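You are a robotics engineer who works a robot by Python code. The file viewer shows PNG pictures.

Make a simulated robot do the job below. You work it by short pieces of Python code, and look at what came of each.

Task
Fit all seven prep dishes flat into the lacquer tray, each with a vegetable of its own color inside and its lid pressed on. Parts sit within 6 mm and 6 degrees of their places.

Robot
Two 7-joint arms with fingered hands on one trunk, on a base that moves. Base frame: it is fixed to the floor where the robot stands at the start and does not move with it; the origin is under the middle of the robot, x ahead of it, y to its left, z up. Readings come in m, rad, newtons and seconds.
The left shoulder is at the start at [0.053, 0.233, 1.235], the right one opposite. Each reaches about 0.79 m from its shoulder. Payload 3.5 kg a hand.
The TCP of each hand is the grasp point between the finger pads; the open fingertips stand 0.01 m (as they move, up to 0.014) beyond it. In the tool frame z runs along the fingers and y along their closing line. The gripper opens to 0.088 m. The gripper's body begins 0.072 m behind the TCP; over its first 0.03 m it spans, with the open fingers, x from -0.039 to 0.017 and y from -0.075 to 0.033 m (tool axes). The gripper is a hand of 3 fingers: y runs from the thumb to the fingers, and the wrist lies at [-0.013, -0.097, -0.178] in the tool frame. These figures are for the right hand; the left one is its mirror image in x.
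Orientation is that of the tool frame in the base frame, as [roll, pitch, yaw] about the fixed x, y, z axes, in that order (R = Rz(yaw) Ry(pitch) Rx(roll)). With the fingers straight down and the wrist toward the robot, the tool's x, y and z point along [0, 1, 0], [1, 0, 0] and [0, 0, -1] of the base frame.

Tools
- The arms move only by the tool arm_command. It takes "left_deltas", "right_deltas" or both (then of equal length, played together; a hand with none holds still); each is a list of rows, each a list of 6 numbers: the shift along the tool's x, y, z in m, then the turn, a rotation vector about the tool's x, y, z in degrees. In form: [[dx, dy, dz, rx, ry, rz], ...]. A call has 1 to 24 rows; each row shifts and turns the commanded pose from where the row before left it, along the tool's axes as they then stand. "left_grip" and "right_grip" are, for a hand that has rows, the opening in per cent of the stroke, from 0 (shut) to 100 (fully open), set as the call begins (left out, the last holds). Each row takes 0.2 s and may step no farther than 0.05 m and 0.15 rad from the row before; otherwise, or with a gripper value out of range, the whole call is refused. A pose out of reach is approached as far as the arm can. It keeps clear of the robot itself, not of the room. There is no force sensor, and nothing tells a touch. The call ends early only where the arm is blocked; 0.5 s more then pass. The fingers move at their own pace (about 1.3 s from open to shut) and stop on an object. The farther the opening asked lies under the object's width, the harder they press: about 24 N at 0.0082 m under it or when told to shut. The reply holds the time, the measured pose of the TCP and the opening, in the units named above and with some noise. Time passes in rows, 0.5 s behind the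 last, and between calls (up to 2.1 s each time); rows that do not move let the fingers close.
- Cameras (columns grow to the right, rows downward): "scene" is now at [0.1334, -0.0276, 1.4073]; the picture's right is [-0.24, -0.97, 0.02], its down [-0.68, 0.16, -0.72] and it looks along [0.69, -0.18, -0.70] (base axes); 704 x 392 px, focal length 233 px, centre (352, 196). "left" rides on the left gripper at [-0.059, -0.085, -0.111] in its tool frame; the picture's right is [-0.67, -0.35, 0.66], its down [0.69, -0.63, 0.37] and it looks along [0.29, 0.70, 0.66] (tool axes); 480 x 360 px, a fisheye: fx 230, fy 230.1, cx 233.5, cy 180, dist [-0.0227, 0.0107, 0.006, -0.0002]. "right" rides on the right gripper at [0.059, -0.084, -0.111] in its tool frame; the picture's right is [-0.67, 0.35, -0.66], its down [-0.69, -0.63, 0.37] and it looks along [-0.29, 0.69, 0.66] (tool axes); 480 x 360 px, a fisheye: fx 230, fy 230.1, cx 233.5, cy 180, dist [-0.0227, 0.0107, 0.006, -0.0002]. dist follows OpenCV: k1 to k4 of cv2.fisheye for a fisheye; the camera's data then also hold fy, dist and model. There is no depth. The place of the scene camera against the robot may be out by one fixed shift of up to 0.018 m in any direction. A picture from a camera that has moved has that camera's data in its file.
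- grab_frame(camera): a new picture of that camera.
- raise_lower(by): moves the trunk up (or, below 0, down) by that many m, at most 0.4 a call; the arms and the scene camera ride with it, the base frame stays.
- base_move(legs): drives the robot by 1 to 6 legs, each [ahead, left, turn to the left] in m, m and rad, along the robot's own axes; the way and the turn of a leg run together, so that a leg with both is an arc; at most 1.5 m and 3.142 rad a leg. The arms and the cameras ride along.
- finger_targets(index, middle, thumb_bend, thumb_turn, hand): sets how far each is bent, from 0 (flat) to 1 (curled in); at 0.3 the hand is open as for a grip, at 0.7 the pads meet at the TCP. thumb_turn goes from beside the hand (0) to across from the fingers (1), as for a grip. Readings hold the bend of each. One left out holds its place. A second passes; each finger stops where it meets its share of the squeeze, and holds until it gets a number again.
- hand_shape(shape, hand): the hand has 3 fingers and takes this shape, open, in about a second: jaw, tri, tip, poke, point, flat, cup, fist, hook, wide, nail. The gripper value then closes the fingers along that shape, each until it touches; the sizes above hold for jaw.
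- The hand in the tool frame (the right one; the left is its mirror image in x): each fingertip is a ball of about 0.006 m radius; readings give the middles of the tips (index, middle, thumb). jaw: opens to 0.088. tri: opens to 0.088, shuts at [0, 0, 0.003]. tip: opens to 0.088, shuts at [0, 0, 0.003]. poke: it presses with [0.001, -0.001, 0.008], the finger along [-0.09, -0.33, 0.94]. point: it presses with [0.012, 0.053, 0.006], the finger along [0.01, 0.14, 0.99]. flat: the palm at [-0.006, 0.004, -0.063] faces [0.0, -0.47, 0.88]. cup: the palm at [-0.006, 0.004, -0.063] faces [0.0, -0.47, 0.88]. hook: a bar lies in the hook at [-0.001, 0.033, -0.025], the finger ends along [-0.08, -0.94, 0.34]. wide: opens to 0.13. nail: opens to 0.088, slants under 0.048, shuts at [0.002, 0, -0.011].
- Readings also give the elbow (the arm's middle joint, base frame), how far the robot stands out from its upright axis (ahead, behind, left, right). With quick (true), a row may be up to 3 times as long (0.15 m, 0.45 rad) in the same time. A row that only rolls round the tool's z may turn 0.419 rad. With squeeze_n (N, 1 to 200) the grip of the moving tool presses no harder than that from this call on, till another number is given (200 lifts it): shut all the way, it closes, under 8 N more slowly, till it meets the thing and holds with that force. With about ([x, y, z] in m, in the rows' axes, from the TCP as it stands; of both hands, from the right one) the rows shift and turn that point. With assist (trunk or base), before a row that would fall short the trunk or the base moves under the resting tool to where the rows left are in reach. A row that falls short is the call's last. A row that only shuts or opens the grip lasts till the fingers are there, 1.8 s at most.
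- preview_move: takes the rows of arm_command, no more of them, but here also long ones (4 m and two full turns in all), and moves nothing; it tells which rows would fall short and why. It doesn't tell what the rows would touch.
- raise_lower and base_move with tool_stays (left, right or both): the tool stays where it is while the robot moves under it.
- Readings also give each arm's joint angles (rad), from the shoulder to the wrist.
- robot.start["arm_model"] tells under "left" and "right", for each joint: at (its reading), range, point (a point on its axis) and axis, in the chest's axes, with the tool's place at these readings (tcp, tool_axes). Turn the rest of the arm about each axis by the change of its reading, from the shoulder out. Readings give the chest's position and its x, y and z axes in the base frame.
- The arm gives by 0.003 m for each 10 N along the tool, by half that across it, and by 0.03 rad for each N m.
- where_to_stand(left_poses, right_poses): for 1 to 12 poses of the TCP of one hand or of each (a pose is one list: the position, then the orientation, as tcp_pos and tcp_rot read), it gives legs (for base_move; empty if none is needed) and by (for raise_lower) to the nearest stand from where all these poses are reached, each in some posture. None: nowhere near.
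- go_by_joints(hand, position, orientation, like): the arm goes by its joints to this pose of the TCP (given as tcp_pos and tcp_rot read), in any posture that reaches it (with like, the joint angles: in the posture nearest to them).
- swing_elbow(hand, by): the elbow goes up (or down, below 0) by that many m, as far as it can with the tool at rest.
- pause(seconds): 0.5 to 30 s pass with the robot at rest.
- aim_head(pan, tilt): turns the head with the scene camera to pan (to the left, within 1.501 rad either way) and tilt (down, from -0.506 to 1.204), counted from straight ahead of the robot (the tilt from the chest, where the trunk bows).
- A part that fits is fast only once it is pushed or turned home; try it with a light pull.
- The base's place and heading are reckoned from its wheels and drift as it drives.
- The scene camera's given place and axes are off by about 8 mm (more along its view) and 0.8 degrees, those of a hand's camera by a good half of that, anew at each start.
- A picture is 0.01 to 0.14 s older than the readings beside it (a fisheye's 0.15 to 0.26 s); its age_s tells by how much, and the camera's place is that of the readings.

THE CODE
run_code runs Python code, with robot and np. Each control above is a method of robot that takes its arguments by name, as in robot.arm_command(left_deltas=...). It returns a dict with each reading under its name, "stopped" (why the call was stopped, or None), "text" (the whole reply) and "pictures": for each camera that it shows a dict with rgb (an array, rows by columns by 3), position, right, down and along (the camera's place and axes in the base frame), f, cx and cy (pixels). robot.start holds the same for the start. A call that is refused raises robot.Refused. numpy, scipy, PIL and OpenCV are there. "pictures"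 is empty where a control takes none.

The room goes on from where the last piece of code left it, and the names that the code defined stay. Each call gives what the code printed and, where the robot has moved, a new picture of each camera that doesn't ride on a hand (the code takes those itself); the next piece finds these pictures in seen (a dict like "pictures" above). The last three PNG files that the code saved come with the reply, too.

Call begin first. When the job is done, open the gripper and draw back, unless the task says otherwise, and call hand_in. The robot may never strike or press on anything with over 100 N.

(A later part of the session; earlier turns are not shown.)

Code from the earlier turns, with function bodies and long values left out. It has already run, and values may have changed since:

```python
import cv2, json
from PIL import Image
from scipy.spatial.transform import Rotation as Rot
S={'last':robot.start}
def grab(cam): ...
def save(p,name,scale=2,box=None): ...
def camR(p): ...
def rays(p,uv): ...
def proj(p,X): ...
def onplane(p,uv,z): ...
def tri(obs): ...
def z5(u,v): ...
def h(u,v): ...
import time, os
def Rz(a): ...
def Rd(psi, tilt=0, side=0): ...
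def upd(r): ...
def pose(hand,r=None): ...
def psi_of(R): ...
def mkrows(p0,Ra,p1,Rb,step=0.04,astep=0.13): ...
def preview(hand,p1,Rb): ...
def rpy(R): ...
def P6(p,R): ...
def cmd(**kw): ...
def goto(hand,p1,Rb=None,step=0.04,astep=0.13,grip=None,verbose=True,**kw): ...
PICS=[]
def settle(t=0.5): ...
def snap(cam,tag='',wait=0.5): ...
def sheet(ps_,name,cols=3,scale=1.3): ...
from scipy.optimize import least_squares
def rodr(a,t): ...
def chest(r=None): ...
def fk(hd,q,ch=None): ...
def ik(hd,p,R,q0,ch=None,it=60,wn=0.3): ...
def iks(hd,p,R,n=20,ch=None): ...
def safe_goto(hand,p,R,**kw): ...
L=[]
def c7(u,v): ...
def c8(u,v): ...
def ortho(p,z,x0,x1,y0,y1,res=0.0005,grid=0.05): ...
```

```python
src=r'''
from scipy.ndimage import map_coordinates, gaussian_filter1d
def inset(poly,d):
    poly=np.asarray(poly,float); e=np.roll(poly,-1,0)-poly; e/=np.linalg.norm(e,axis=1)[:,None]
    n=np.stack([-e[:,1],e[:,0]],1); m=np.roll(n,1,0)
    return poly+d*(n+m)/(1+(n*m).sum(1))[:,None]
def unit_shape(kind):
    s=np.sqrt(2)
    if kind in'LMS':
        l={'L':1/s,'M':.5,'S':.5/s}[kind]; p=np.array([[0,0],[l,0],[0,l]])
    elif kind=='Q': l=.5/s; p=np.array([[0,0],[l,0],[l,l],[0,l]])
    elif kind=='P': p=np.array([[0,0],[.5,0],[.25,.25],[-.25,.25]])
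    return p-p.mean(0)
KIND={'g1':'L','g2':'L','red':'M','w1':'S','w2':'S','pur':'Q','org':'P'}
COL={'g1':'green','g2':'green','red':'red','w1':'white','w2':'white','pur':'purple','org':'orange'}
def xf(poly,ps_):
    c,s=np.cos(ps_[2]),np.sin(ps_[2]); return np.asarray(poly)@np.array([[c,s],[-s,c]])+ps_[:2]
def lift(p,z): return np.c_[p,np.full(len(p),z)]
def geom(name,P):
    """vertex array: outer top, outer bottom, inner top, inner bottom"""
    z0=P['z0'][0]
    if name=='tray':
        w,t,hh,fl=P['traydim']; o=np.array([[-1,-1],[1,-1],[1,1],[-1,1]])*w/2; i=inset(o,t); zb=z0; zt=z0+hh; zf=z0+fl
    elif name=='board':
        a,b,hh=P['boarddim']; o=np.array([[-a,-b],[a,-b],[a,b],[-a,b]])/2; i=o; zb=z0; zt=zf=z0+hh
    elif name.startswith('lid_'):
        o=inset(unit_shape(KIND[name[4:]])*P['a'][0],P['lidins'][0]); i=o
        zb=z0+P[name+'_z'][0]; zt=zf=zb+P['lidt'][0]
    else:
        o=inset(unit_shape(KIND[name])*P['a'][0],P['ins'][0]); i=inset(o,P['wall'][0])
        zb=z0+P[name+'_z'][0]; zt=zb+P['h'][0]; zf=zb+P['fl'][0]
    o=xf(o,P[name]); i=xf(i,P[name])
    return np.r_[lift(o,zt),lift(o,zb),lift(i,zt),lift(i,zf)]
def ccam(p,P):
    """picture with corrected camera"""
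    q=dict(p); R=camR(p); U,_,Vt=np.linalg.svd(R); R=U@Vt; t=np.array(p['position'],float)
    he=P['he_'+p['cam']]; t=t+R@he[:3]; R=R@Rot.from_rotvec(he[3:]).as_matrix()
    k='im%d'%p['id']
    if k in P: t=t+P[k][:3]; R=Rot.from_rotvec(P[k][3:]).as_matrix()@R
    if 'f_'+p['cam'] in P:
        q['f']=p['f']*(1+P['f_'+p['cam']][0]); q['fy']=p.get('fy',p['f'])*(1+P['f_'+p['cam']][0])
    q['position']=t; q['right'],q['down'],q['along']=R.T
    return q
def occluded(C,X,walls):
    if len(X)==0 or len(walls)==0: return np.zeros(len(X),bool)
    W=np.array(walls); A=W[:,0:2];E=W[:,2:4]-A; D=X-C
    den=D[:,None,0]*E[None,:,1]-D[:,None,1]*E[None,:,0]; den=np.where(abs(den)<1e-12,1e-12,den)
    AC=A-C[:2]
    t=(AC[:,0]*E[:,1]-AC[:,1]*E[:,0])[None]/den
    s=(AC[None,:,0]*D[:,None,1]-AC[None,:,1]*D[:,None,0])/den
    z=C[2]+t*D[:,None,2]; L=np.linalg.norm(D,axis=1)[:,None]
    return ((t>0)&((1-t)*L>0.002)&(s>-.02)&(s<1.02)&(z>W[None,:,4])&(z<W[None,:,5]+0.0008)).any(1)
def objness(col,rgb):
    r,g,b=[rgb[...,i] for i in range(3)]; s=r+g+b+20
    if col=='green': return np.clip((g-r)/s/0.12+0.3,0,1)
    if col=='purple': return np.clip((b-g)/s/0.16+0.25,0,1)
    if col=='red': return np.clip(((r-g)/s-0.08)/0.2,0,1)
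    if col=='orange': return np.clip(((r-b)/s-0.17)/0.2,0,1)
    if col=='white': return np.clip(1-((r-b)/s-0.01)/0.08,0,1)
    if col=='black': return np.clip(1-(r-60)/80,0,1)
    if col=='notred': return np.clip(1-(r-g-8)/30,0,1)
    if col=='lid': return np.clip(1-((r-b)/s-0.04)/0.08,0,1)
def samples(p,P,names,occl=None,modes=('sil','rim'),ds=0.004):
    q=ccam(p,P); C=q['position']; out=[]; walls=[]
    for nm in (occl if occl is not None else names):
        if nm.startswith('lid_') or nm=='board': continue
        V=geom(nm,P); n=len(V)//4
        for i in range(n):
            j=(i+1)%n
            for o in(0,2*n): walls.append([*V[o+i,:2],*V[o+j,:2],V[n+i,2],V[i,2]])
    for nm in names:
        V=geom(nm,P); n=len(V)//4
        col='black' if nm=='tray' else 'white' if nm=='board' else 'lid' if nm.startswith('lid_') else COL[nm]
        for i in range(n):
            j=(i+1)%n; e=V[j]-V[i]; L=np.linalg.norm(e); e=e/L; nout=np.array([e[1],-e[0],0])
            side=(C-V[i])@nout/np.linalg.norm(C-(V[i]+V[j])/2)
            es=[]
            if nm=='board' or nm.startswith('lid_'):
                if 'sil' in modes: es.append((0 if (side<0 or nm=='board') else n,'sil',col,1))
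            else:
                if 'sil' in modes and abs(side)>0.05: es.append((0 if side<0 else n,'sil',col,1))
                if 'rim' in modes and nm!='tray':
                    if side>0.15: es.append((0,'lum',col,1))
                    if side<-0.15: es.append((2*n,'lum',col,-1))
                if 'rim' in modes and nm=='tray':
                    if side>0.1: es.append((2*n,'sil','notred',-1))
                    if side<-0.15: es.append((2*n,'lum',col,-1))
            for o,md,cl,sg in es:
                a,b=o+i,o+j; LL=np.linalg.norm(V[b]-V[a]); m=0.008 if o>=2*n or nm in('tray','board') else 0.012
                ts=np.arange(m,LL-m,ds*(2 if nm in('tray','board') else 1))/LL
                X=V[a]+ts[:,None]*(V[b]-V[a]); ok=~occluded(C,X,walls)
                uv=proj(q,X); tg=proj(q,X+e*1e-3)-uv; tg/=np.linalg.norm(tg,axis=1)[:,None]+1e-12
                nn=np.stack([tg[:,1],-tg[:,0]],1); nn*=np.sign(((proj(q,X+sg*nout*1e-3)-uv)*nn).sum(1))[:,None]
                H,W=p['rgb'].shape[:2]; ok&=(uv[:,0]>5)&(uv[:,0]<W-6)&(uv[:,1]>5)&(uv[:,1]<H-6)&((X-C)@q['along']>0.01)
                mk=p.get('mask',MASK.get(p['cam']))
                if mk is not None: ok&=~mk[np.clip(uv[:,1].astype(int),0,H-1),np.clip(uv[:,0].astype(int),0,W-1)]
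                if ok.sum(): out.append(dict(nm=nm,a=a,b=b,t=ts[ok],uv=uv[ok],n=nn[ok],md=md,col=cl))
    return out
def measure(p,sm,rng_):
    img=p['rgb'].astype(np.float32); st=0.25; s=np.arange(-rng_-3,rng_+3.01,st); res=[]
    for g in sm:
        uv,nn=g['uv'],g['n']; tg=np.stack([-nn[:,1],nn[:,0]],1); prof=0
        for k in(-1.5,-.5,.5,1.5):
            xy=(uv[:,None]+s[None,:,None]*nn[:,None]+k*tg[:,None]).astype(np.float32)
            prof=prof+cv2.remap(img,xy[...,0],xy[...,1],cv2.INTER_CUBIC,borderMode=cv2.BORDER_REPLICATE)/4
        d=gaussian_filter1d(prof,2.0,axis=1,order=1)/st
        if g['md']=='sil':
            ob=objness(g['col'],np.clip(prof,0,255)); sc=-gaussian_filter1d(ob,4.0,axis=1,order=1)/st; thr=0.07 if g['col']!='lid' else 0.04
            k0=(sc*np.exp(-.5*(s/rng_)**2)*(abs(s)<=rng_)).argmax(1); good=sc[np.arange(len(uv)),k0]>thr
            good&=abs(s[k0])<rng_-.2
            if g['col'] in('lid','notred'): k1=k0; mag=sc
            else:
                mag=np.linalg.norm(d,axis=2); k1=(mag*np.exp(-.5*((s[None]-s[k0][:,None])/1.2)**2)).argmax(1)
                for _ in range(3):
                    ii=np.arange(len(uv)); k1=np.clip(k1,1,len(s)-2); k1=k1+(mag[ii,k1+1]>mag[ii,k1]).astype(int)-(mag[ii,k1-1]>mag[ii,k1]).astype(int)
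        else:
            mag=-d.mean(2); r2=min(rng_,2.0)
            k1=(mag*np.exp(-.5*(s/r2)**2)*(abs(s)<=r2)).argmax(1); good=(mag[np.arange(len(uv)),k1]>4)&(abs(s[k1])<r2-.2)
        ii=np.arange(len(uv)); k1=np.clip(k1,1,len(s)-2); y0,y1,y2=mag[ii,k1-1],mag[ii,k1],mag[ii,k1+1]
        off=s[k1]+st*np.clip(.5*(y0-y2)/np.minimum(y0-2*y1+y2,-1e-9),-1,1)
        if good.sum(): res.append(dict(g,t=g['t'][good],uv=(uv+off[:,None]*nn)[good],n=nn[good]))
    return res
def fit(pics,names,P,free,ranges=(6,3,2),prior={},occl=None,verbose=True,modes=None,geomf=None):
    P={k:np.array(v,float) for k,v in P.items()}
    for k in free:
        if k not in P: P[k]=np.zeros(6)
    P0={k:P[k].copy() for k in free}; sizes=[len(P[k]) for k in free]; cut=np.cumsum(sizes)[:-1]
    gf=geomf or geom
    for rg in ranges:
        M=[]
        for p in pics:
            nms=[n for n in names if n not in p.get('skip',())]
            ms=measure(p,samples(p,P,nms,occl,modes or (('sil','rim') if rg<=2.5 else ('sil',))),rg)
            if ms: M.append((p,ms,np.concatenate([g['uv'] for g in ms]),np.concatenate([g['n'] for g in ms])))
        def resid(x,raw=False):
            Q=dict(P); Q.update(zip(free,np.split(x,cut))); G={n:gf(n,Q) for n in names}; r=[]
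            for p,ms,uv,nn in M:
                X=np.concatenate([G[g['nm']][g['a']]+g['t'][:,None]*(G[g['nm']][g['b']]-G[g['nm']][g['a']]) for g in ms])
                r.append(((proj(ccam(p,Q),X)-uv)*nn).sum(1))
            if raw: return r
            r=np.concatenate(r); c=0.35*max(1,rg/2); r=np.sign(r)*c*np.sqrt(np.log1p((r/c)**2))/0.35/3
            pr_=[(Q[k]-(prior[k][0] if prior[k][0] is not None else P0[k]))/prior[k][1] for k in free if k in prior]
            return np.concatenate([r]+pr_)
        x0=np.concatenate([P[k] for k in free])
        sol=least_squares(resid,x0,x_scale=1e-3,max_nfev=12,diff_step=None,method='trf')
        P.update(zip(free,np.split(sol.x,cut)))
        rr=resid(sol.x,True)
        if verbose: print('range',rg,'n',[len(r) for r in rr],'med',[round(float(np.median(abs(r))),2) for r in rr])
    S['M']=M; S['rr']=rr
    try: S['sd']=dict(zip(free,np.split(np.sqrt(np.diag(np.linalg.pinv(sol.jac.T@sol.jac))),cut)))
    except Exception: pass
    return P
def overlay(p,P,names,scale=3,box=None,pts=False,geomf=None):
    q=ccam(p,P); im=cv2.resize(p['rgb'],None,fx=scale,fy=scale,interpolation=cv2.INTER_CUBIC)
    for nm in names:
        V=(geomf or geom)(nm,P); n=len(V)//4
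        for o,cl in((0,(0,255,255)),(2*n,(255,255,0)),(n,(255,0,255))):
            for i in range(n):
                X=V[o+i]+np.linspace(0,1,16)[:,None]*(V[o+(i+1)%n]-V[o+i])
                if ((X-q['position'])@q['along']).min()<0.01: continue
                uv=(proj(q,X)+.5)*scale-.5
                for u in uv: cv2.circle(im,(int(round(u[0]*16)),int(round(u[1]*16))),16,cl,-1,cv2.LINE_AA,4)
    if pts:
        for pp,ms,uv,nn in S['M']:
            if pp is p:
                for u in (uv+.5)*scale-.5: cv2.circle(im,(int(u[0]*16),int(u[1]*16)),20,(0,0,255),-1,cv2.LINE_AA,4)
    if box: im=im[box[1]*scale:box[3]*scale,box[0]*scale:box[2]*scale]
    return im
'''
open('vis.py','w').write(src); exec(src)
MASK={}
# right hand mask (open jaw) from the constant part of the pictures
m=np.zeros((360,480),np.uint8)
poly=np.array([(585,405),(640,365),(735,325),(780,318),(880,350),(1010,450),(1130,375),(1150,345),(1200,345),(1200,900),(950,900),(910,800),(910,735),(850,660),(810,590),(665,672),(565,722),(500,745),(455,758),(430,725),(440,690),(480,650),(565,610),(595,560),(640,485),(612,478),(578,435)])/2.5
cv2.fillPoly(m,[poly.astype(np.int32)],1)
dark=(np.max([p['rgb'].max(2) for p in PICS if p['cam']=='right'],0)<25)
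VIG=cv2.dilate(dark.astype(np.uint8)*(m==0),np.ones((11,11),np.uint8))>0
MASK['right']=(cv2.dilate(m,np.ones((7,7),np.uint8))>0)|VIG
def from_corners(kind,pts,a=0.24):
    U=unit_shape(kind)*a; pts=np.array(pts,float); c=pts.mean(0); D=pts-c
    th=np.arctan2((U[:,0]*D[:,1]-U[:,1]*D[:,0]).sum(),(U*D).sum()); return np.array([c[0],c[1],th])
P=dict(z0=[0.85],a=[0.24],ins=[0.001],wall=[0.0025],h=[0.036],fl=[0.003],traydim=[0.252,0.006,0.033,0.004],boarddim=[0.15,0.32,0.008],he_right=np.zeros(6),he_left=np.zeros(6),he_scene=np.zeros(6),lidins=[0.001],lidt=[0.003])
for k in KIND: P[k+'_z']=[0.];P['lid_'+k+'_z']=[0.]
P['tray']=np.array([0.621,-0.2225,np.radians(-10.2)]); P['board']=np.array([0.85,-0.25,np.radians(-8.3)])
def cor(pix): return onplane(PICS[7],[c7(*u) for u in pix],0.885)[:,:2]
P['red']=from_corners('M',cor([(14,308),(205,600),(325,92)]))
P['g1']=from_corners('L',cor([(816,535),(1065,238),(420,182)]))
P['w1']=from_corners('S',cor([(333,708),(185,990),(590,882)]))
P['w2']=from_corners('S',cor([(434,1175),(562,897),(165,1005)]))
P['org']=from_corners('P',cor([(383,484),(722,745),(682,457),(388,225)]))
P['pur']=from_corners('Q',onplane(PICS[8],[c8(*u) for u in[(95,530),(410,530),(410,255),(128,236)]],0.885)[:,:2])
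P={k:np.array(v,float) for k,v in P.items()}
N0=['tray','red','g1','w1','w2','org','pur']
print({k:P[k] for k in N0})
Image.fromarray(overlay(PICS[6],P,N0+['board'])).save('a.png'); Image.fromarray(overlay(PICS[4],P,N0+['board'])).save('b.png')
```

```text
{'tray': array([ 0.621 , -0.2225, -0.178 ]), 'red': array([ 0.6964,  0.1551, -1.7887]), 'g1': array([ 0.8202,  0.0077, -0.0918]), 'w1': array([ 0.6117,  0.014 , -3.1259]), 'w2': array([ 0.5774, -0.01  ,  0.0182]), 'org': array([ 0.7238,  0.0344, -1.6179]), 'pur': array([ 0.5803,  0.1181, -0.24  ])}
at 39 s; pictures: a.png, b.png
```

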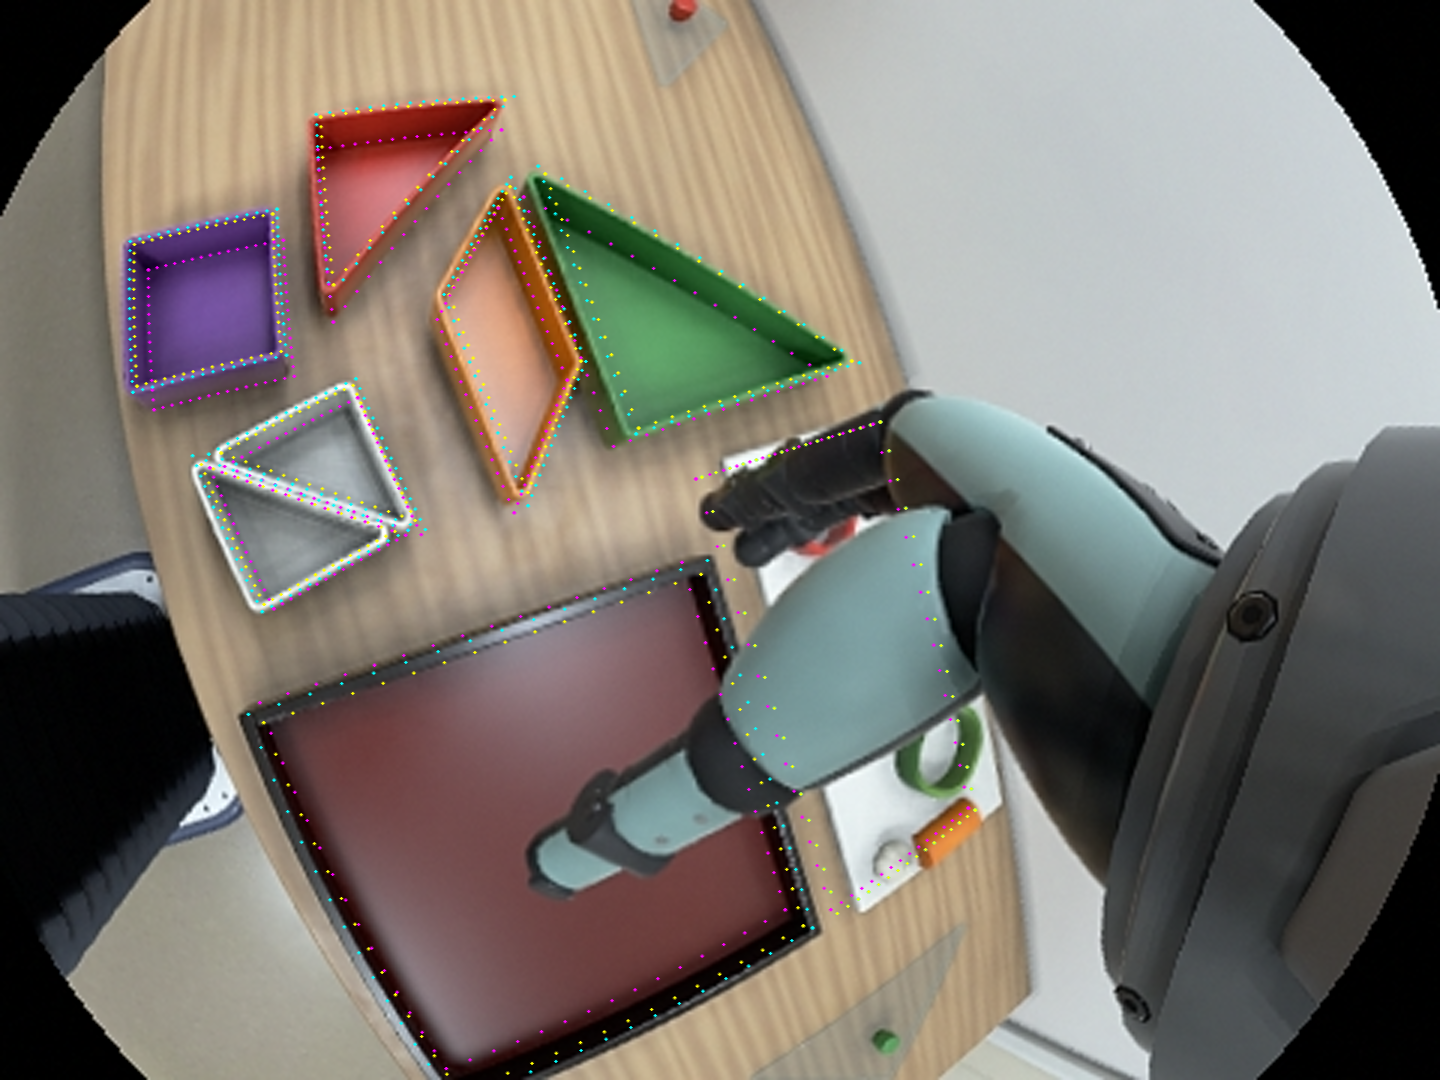

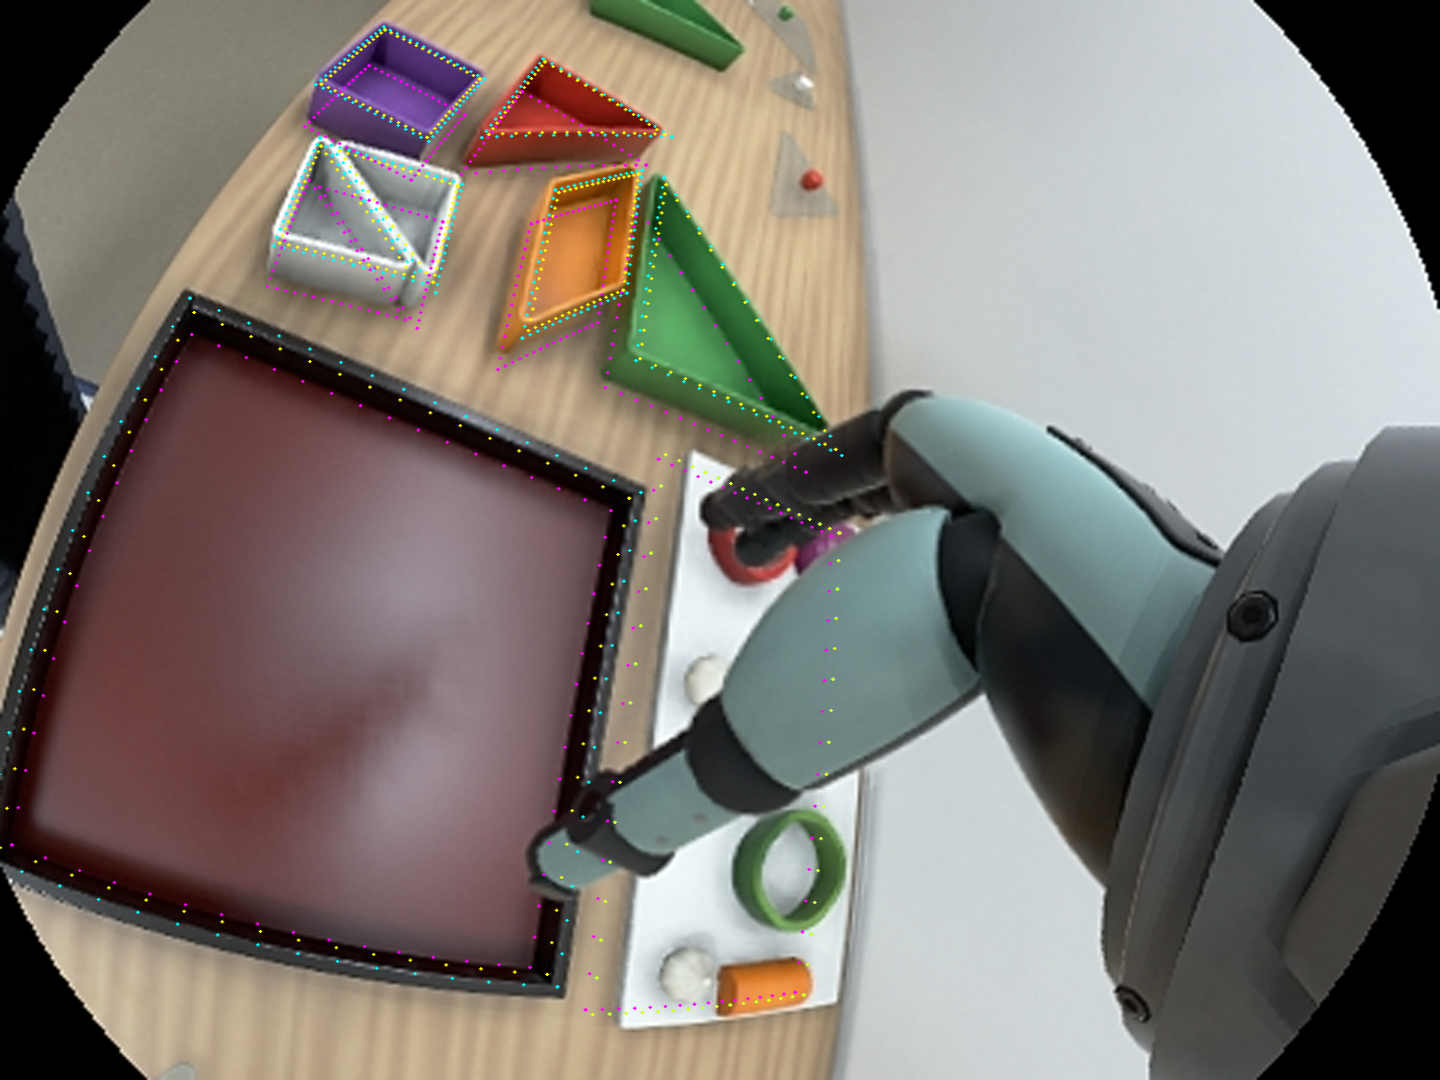

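```python
t0=time.time()
pics=PICS[:10]
P['traydim']=np.array([0.262,0.007,0.026,0.004])
pri={'he_right':(np.zeros(6),np.array([.005]*3+[.008]*3)),'traydim':(None,np.array([.02,.001,.02,.0001])),'wall':(None,.001)}
free=N0+['z0','a','ins','h','traydim','he_right']
P1=fit(pics,N0,P,free,ranges=(9,6,4,3),prior=pri)
P1=fit(pics,N0,P1,free+['wall'],ranges=(2.5,2),prior=pri)
print({k:P1[k] for k in free+['wall']},time.time()-t0)
ims=['im%d'%p['id'] for p in pics]
for k in ims: pri[k]=(np.zeros(6),np.array([.0007]*3+[.002]*3))
P2=fit(pics,N0,P1,free+['wall']+ims,ranges=(2,2),prior=pri)
for k in free+['wall']+ims: print(k,P2[k],S['sd'][k])
print(time.time()-t0)
Image.fromarray(overlay(PICS[6],P2,N0,pts=True)).save('a.png'); Image.fromarray(overlay(PICS[4],P2,N0,pts=True)).save('b.png')
```

```text
range 9 n [193, 196, 92, 272, 451, 360, 447, 380, 333, 298] med [0.26, 0.23, 0.1, 0.23, 0.3, 0.47, 0.42, 0.71, 1.09, 0.67]
range 6 n [186, 188, 90, 283, 453, 361, 464, 381, 337, 315] med [0.19, 0.28, 0.1, 0.29, 0.33, 0.4, 0.39, 0.75, 1.19, 0.8]
range 4 n [184, 187, 90, 273, 443, 354, 446, 368, 325, 316] med [0.16, 0.28, 0.1, 0.26, 0.26, 0.35, 0.29, 0.5, 1.19, 0.75]
range 3 n [182, 178, 90, 266, 438, 341, 434, 352, 324, 316] med [0.15, 0.24, 0.09, 0.23, 0.24, 0.35, 0.25, 0.4, 1.16, 0.72]
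range 2.5 n [297, 327, 176, 528, 867, 712, 727, 589, 537, 522] med [0.18, 0.17, 0.12, 0.23, 0.27, 0.42, 0.36, 0.42, 0.77, 0.48]
range 2 n [301, 330, 176, 515, 862, 716, 727, 613, 539, 560] med [0.21, 0.16, 0.16, 0.22, 0.23, 0.41, 0.32, 0.39, 0.66, 0.42]
{'tray': array([ 0.6226, -0.2251, -0.1729]), 'red': array([ 0.6913,  0.1469, -1.7895]), 'g1': array([ 0.8195, -0.0018, -0.0763]), 'w1': array([ 0.6088,  0.006 , -3.1208]), 'w2': array([ 0.5811, -0.0089,  0.0155]), 'org': array([ 0.721 ,  0.0307, -1.6092]), 'pur': array([ 0.5801,  0.1121, -0.233 ]), 'z0': array([0.8646]), 'a': array([0.168]), 'ins': array([-0.0097]), 'h': array([0.0327]), 'traydim': array([0.2585, 0.0073, 0.0252, 0.004 ]), 'he_right': array([ 0.0057,  0.0018, -0.0008,  0.0041, -0.0044,  0.001 ]), 'wall': array([0.0006])} 22.7120258808136
range 2 n [299, 334, 176, 509, 860, 721, 704, 631, 530, 551] med [0.11, 0.16, 0.09, 0.17, 0.15, 0.2, 0.21, 0.29, 0.32, 0.25]
range 2 n [299, 327, 174, 508, 857, 703, 686, 604, 535, 523] med [0.12, 0.15, 0.08, 0.15, 0.15, 0.2, 0.2, 0.25, 0.29, 0.18]
tray [ 0.6225 -0.2255 -0.1716] [0.0005 0.0005 0.0024]
red [ 0.6912  0.147  -1.7855] [0.0009 0.001  0.0037]
g1 [ 0.8209 -0.0031 -0.0741] [0.0009 0.0009 0.0033]
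w1 [ 0.6095  0.005  -3.1215] [0.0006 0.0007 0.0057]
w2 [ 0.58   -0.0102  0.0109] [0.0006 0.0006 0.0066]
org [ 0.7213  0.031  -1.6086] [0.0008 0.0008 0.0036]
pur [ 0.5798  0.1107 -0.2275] [0.0009 0.0009 0.0096]
z0 [0.8612] [0.0025]
a [0.1592] [0.0018]
ins [-0.0106] [0.0003]
h [0.0333] [0.0003]
traydim [0.2571 0.0073 0.0272 0.004 ] [0.0006 0.0001 0.0005 0.0001]
he_right [ 0.0035  0.003   0.0013  0.0058 -0.0023  0.0006] [0.0015 0.0008 0.002  0.0018 0.0013 0.002 ]
wall [0.] [0.0001]
im0 [-0.      0.0003  0.0001  0.0001 -0.      0.0014] [0.0006 0.0006 0.0005 0.0014 0.0015 0.0014]
im1 [ 0.0001 -0.0002  0.      0.0003 -0.0007  0.0005] [0.0006 0.0005 0.0004 0.0015 0.0015 0.0012]
im2 [-0.      0.0002  0.0002  0.0006 -0.0005 -0.0003] [0.0006 0.0006 0.0004 0.0016 0.0017 0.0015]
im3 [ 0.0006 -0.0003 -0.0001 -0.0014 -0.     -0.0002] [0.0005 0.0005 0.0004 0.0014 0.0012 0.0011]
im4 [-0.0001 -0.0003 -0.0004 -0.001  -0.0001 -0.0014] [0.0005 0.0005 0.0004 0.0012 0.0013 0.001 ]
im5 [-0.0006 -0.0002 -0.0001 -0.0011  0.0016  0.0006] [0.0006 0.0006 0.0004 0.0013 0.0015 0.001 ]
im6 [ 0.0002 -0.0005 -0.0001  0.0002 -0.0017 -0.0015] [0.0006 0.0005 0.0004 0.0013 0.0015 0.0011]
im7 [-0.0008  0.0001  0.0005 -0.0003  0.0009  0.0003] [0.0005 0.0005 0.0004 0.0013 0.0015 0.0012]
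im8 [ 0.0003  0.0007 -0.0001 -0.0002 -0.0011  0.0019] [0.0005 0.0005 0.0005 0.0013 0.0015 0.0014]
im9 [ 0.0004  0.0002 -0.0001  0.0003  0.0001 -0.0009] [0.0005 0.0005 0.0004 0.0014 0.0015 0.0013]
47.919963121414185
at 39 s; pictures: a.png, b.png
```

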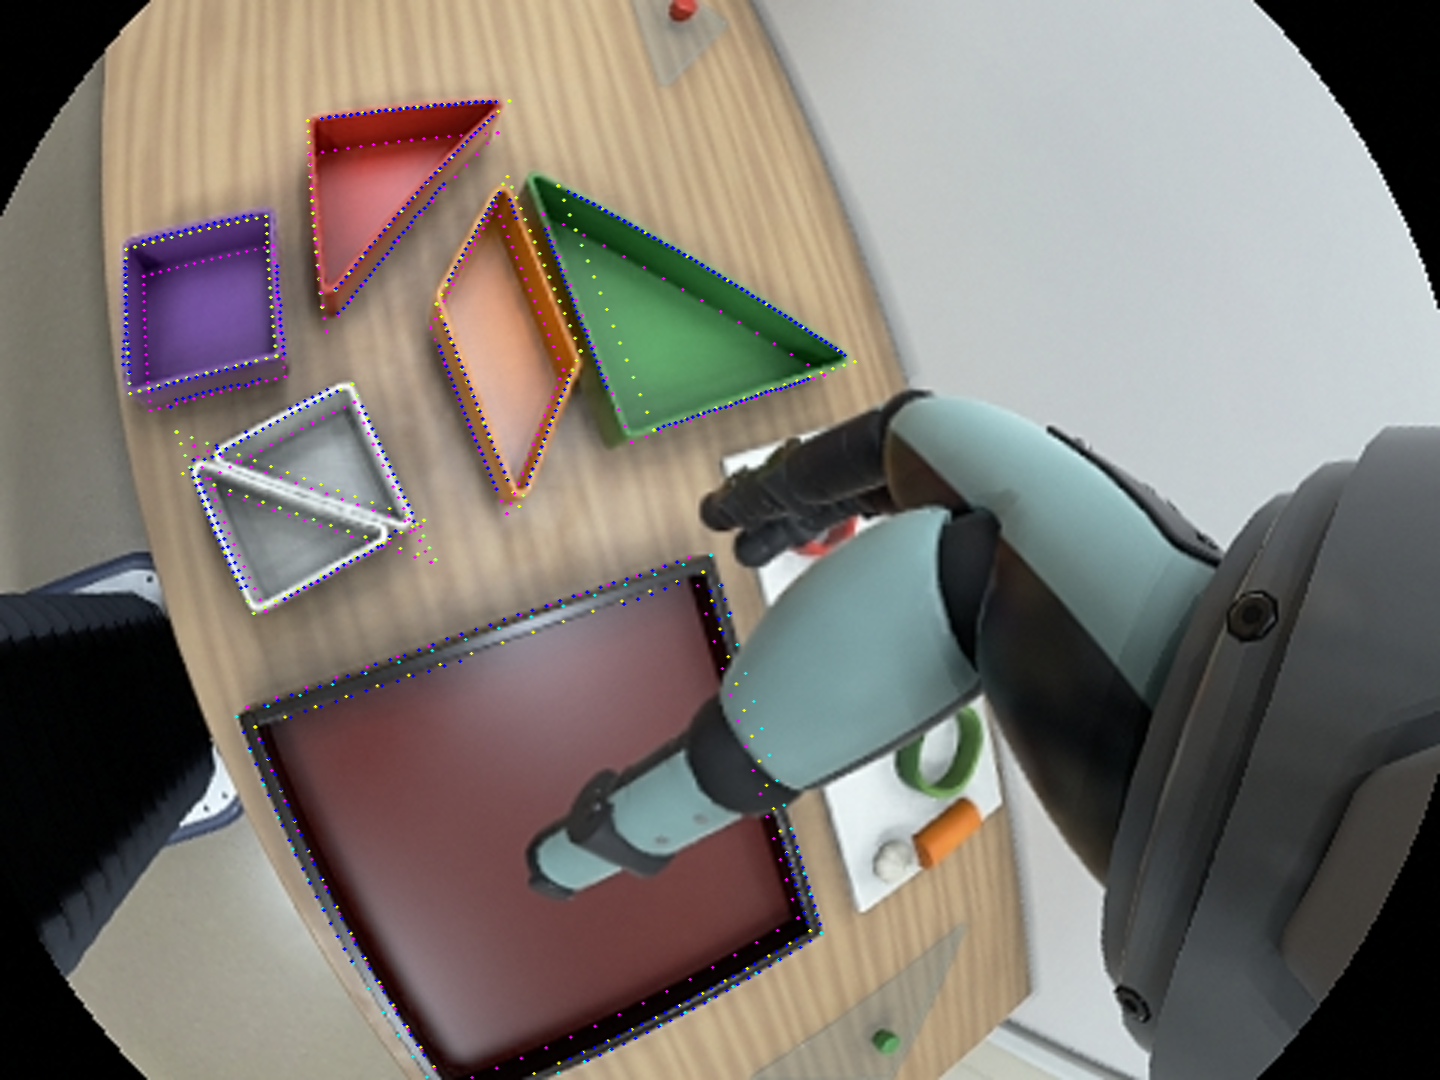

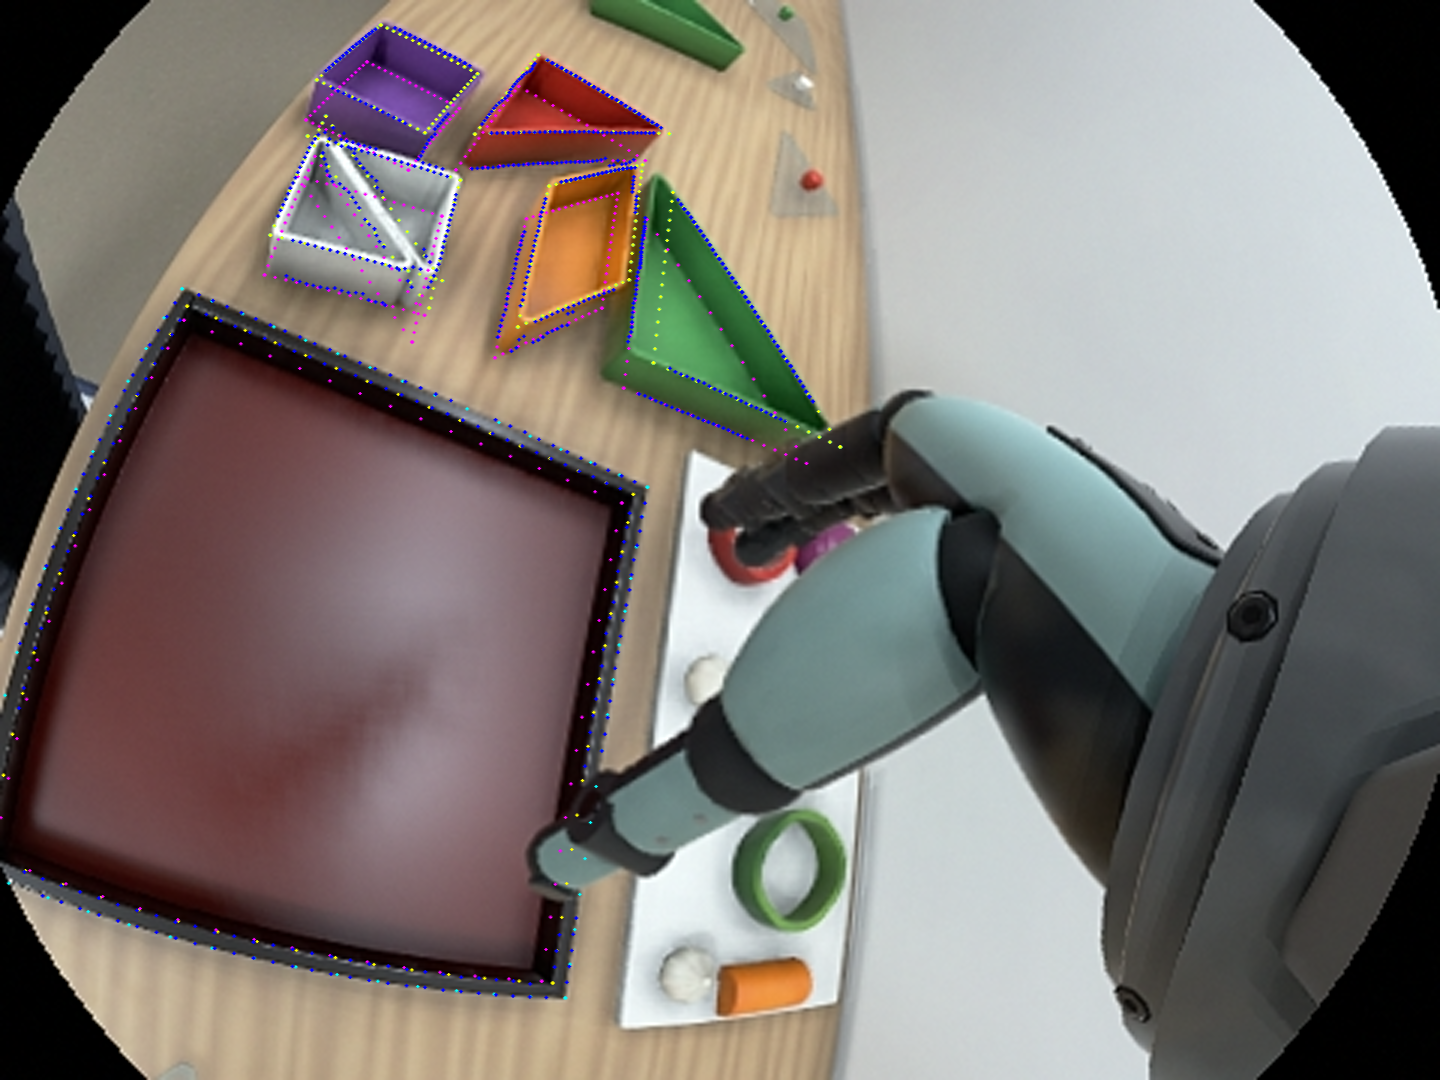

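```python
src=open('vis.py').read()
src=src.replace("return np.r_[lift(o,zt),lift(o,zb),lift(i,zt),lift(i,zf)]","return np.r_[lift(o,zt),lift(o,zb),lift(i,zt),lift(i,zf),lift((o+i)/2,zt)]").replace("len(V)//4","len(V)//5")
src=src.replace("""                    if side>0.15: es.append((0,'lum',col,1))
                    if side<-0.15: es.append((2*n,'lum',col,-1))
""","""                    es.append((4*n,'ridge',col,1))
""")
src=src.replace("""        else:
            mag=-d.mean(2); r2""","""        elif g['md']=='ridge':
            ch={'green':[0,1,0],'red':[1,0,0],'orange':[.8,.2,0],'purple':[.3,0,.7],'white':[.3,.3,.4]}[g['col']]
            lum=prof@np.array(ch,np.float32); mag=-gaussian_filter1d(lum,4.0,axis=1,order=2)/st**2; r2=min(rng_,2.5)
            # a ridge is brighter than both sides
            sh=9; both=np.minimum(lum-np.roll(lum,sh,1),lum-np.roll(lum,-sh,1))
            k1=(mag*np.exp(-.5*(s/r2)**2)*(abs(s)<=r2)).argmax(1); ii=np.arange(len(uv)); good=(mag[ii,k1]>3)&(abs(s[k1])<r2-.2)&(both[ii,k1]>6)
        else:
            mag=-d.mean(2); r2""")
open('vis.py','w').write(src); exec(src)
t0=time.time()
P3=dict(P2); P3.update(a=np.array([0.236]),ins=np.array([0.001]),wall=np.array([0.003]))
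def cor(p,pix,f): return onplane(ccam(p,P2),[f(*u) for u in pix],0.8945)[:,:2]
P3['red']=from_corners('M',cor(PICS[7],[(14,308),(205,600),(325,92)],c7))
P3['g1']=from_corners('L',cor(PICS[7],[(816,535),(1065,238),(420,182)],c7))
P3['w1']=from_corners('S',cor(PICS[7],[(333,708),(185,990),(590,882)],c7))
P3['w2']=from_corners('S',cor(PICS[7],[(434,1175),(562,897),(165,1005)],c7))
P3['org']=from_corners('P',cor(PICS[7],[(383,484),(722,745),(682,457),(388,225)],c7))
P3=fit(pics,N0,P3,N0+['a','h'],ranges=(4,3,2.5),prior=pri); print(P3['a'],P3['h'])
pri['wall']=(np.array([.003]),.0005)
P3=fit(pics,N0,P3,free+['wall']+ims,ranges=(2.5,2,2),prior=pri)
for k in free+['wall']+ims: print(k,P3[k],S['sd'][k])
print(time.time()-t0)
Image.fromarray(overlay(PICS[7],P3,N0,5,(0,30,280,320),pts=True)).save('a.png'); Image.fromarray(overlay(PICS[8],P3,N0,5,(40,40,320,340),pts=True)).save('b.png')
```

```text
range 4 n [184, 181, 88, 265, 439, 353, 433, 369, 315, 300] med [0.15, 0.14, 0.1, 0.12, 0.19, 0.2, 0.29, 0.24, 0.37, 0.37]
range 3 n [181, 172, 89, 265, 409, 338, 407, 357, 301, 291] med [0.16, 0.13, 0.1, 0.12, 0.16, 0.2, 0.25, 0.18, 0.31, 0.39]
range 2.5 n [328, 333, 176, 554, 910, 749, 854, 727, 637, 614] med [0.2, 0.12, 0.09, 0.17, 0.24, 0.36, 0.36, 0.3, 0.32, 0.28]
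[0.2396] [0.0342]
range 2.5 n [340, 350, 174, 576, 945, 770, 873, 807, 696, 692] med [0.16, 0.12, 0.1, 0.16, 0.2, 0.23, 0.23, 0.24, 0.2, 0.2]
range 2 n [332, 352, 174, 563, 932, 766, 874, 806, 699, 684] med [0.16, 0.12, 0.1, 0.15, 0.2, 0.22, 0.22, 0.23, 0.19, 0.19]
range 2 n [333, 352, 174, 565, 934, 768, 879, 809, 701, 685] med [0.16, 0.12, 0.1, 0.15, 0.2, 0.23, 0.22, 0.22, 0.19, 0.18]
tray [ 0.6226 -0.2255 -0.1725] [0.0005 0.0005 0.0024]
red [ 0.6924  0.1444 -1.7848] [0.0009 0.001  0.0036]
g1 [ 0.8109  0.0039 -0.0737] [0.0009 0.0008 0.0031]
w1 [ 0.6111  0.0089 -3.1206] [0.0006 0.0006 0.0044]
w2 [ 0.5779 -0.0134  0.0123] [0.0006 0.0006 0.0042]
org [ 0.7192  0.0292 -1.6172] [0.0007 0.0008 0.003 ]
pur [ 0.5812  0.111  -0.2364] [0.0008 0.0008 0.0062]
z0 [0.8628] [0.0025]
a [0.2356] [0.0013]
ins [0.0008] [0.0002]
h [0.0347] [0.0003]
traydim [0.2571 0.0073 0.0263 0.004 ] [0.0006 0.0001 0.0005 0.0001]
he_right [ 0.0034  0.0034  0.0005  0.0072 -0.0005  0.0015] [0.0015 0.0008 0.002  0.0018 0.0012 0.002 ]
wall [0.0019] [0.0002]
im0 [-0.0002  0.0002  0.0002  0.0008 -0.0005  0.0017] [0.0006 0.0006 0.0005 0.0014 0.0015 0.0014]
im1 [-0.     -0.0001  0.0002  0.0006 -0.0007  0.0008] [0.0006 0.0005 0.0004 0.0014 0.0015 0.0011]
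im2 [ 0.      0.0002  0.0004  0.0009 -0.0007 -0.0005] [0.0006 0.0006 0.0004 0.0016 0.0016 0.0015]
im3 [ 0.0007 -0.0003 -0.     -0.0008 -0.     -0.0005] [0.0005 0.0005 0.0004 0.0013 0.0013 0.0011]
im4 [ 0.     -0.0004 -0.0003 -0.0005  0.0005 -0.0008] [0.0005 0.0005 0.0004 0.0012 0.0013 0.001 ]
im5 [-0.0004 -0.0004 -0.     -0.0008  0.0018 -0.0012] [0.0006 0.0006 0.0004 0.0013 0.0015 0.001 ]
im6 [ 0.0001 -0.0003 -0.0006 -0.0011 -0.0009 -0.0006] [0.0006 0.0005 0.0004 0.0013 0.0015 0.001 ]
im7 [-0.001  -0.0002  0.0002 -0.0008  0.0007  0.0004] [0.0005 0.0005 0.0004 0.0013 0.0015 0.001 ]
im8 [ 0.0008  0.001  -0.0003 -0.0003 -0.0013  0.0015] [0.0005 0.0005 0.0004 0.0013 0.0015 0.0012]
im9 [-0.      0.0001  0.0003 -0.0003 -0.0008  0.    ] [0.0005 0.0005 0.0004 0.0014 0.0016 0.0012]
51.17471098899841
at 39 s; pictures: a.png, b.png
```

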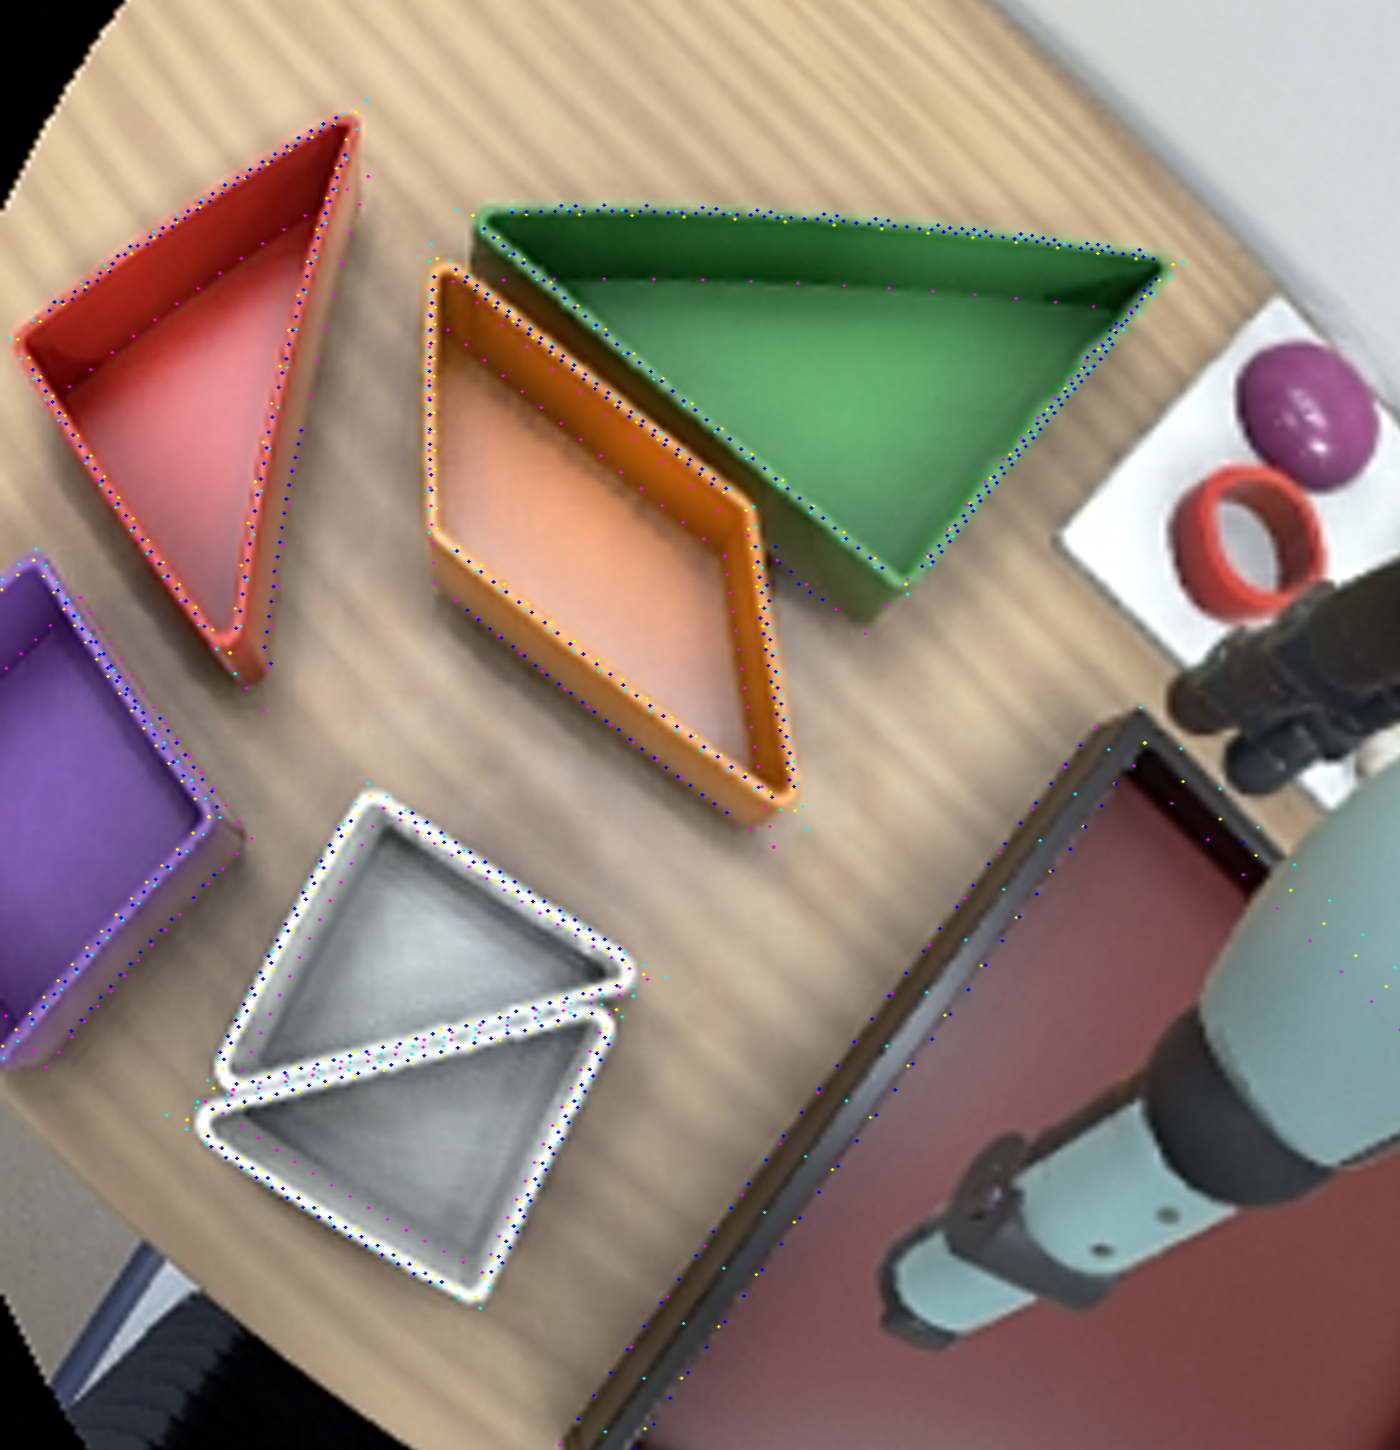

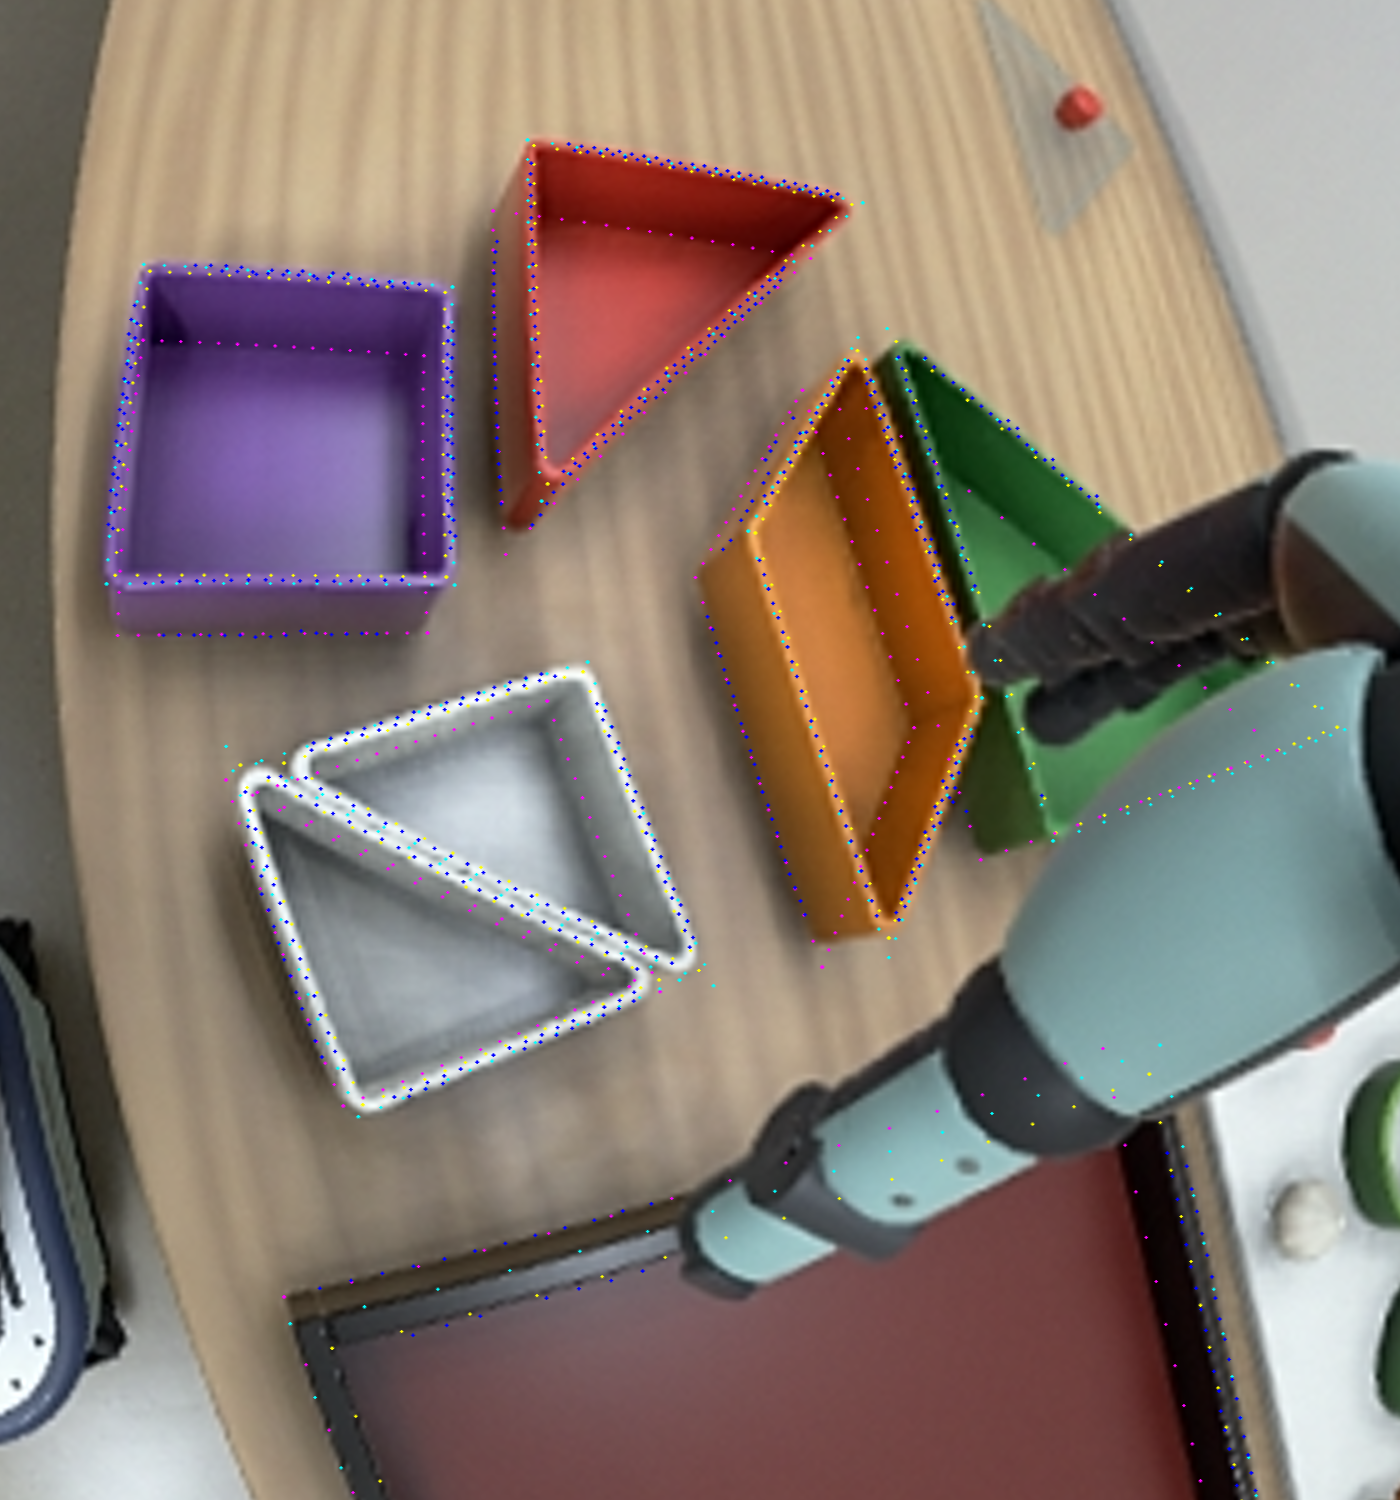

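```python
P=P3
L=[]
for p,R in [([0.66,-0.12,1.06],Rd(30,-10,35)),([0.62,-0.14,1.06],Rd(30,0,-35)),([0.56,-0.2,1.06],Rd(10,-45,0)),([0.56,-0.3,1.02],Rd(30,15,-10)),([0.6,-0.36,1.03],Rd(10,-20,35)),([0.55,-0.46,1.0],Rd(-10,-5)),([0.52,-0.56,0.97],Rd(-10,-5)),([0.52,-0.55,0.95],Rd(-40,0)),([0.68,-0.56,0.98],Rd(-20,0))]:
    if safe_goto('right',p,R) is None: continue
    L.append(snap('right','cal'))
    print('   ',S['last']['right_joint angles'],S['last']['right_elbow'])
sheet(L,'a.png')
```

```text
right at [ 0.6602 -0.1197  1.0606] err mm [0.2 0.3 0.6] deg [ 0.11 -0.29  0.4 ] psi 30.4 w 0.0878
    [1.395, 0.665, -1.072, 1.223, 2.243, -1.272, 0.616] [0.4045, -0.401, 1.1972]
right at [ 0.6206 -0.1395  1.0616] err mm [0.6 0.5 1.6] deg [0.26 0.12 0.05] psi 30.1 w 0.0878
    [1.74, 0.689, -1.546, 1.934, 1.286, -1.621, 1.381] [0.4113, -0.3786, 1.2917]
right at [ 0.5588 -0.2014  1.0574] err mm [-1.2 -1.4 -2.6] deg [ 0.22  0.05 -0.36] psi 9.9 w 0.0878
    [1.747, 0.759, -1.55, 1.445, 2.475, -1.819, 1.225] [0.4051, -0.3933, 1.2993]
right at [ 0.558  -0.3001  1.0198] err mm [-2.  -0.1 -0.2] deg [-0.03  0.24  0.2 ] psi 30.2 w 0.0878
    [1.094, 1.433, -1.192, 2.232, 0.915, -0.747, 0.965] [0.2281, -0.5526, 1.2341]
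right at [ 0.6002 -0.3597  1.0302] err mm [0.2 0.3 0.2] deg [-0.02 -0.07 -0.23] psi 9.8 w 0.0878
    [1.302, 1.236, -1.288, 1.4, 2.491, -1.216, 0.55] [0.292, -0.5233, 1.2377]
right at [ 0.5503 -0.4582  0.9999] err mm [ 0.3  1.8 -0.1] deg [ 0.03  0.19 -0.02] psi -10.0 w 0.0878
    [1.309, 1.555, -1.442, 1.92, 1.475, -0.972, 1.129] [0.2102, -0.5517, 1.2751]
right at [ 0.5183 -0.5644  0.9709] err mm [-1.7 -4.4  0.9] deg [-0.32 -0.16  0.04] psi -10.0 w 0.0878
    [1.154, 1.672, -1.452, 1.726, 1.63, -0.707, 0.651] [0.1699, -0.5615, 1.2764]
right at [ 0.5215 -0.548   0.9501] err mm [1.5 2.  0.1] deg [ 0.12 -0.22  0.08] psi -39.9 w 0.0878
    [1.216, 1.606, -1.555, 1.892, 1.119, -1.016, 1.778] [0.1887, -0.5585, 1.2679]
right at [ 0.6813 -0.5596  0.9802] err mm [1.3 0.4 0.2] deg [-0.05  0.36 -0.27] psi -20.3 w 0.0878
    [1.321, 1.183, -1.442, 1.121, 1.62, -0.848, 0.785] [0.3072, -0.5161, 1.2288]
at 61 s; pictures: scene, a.png
```

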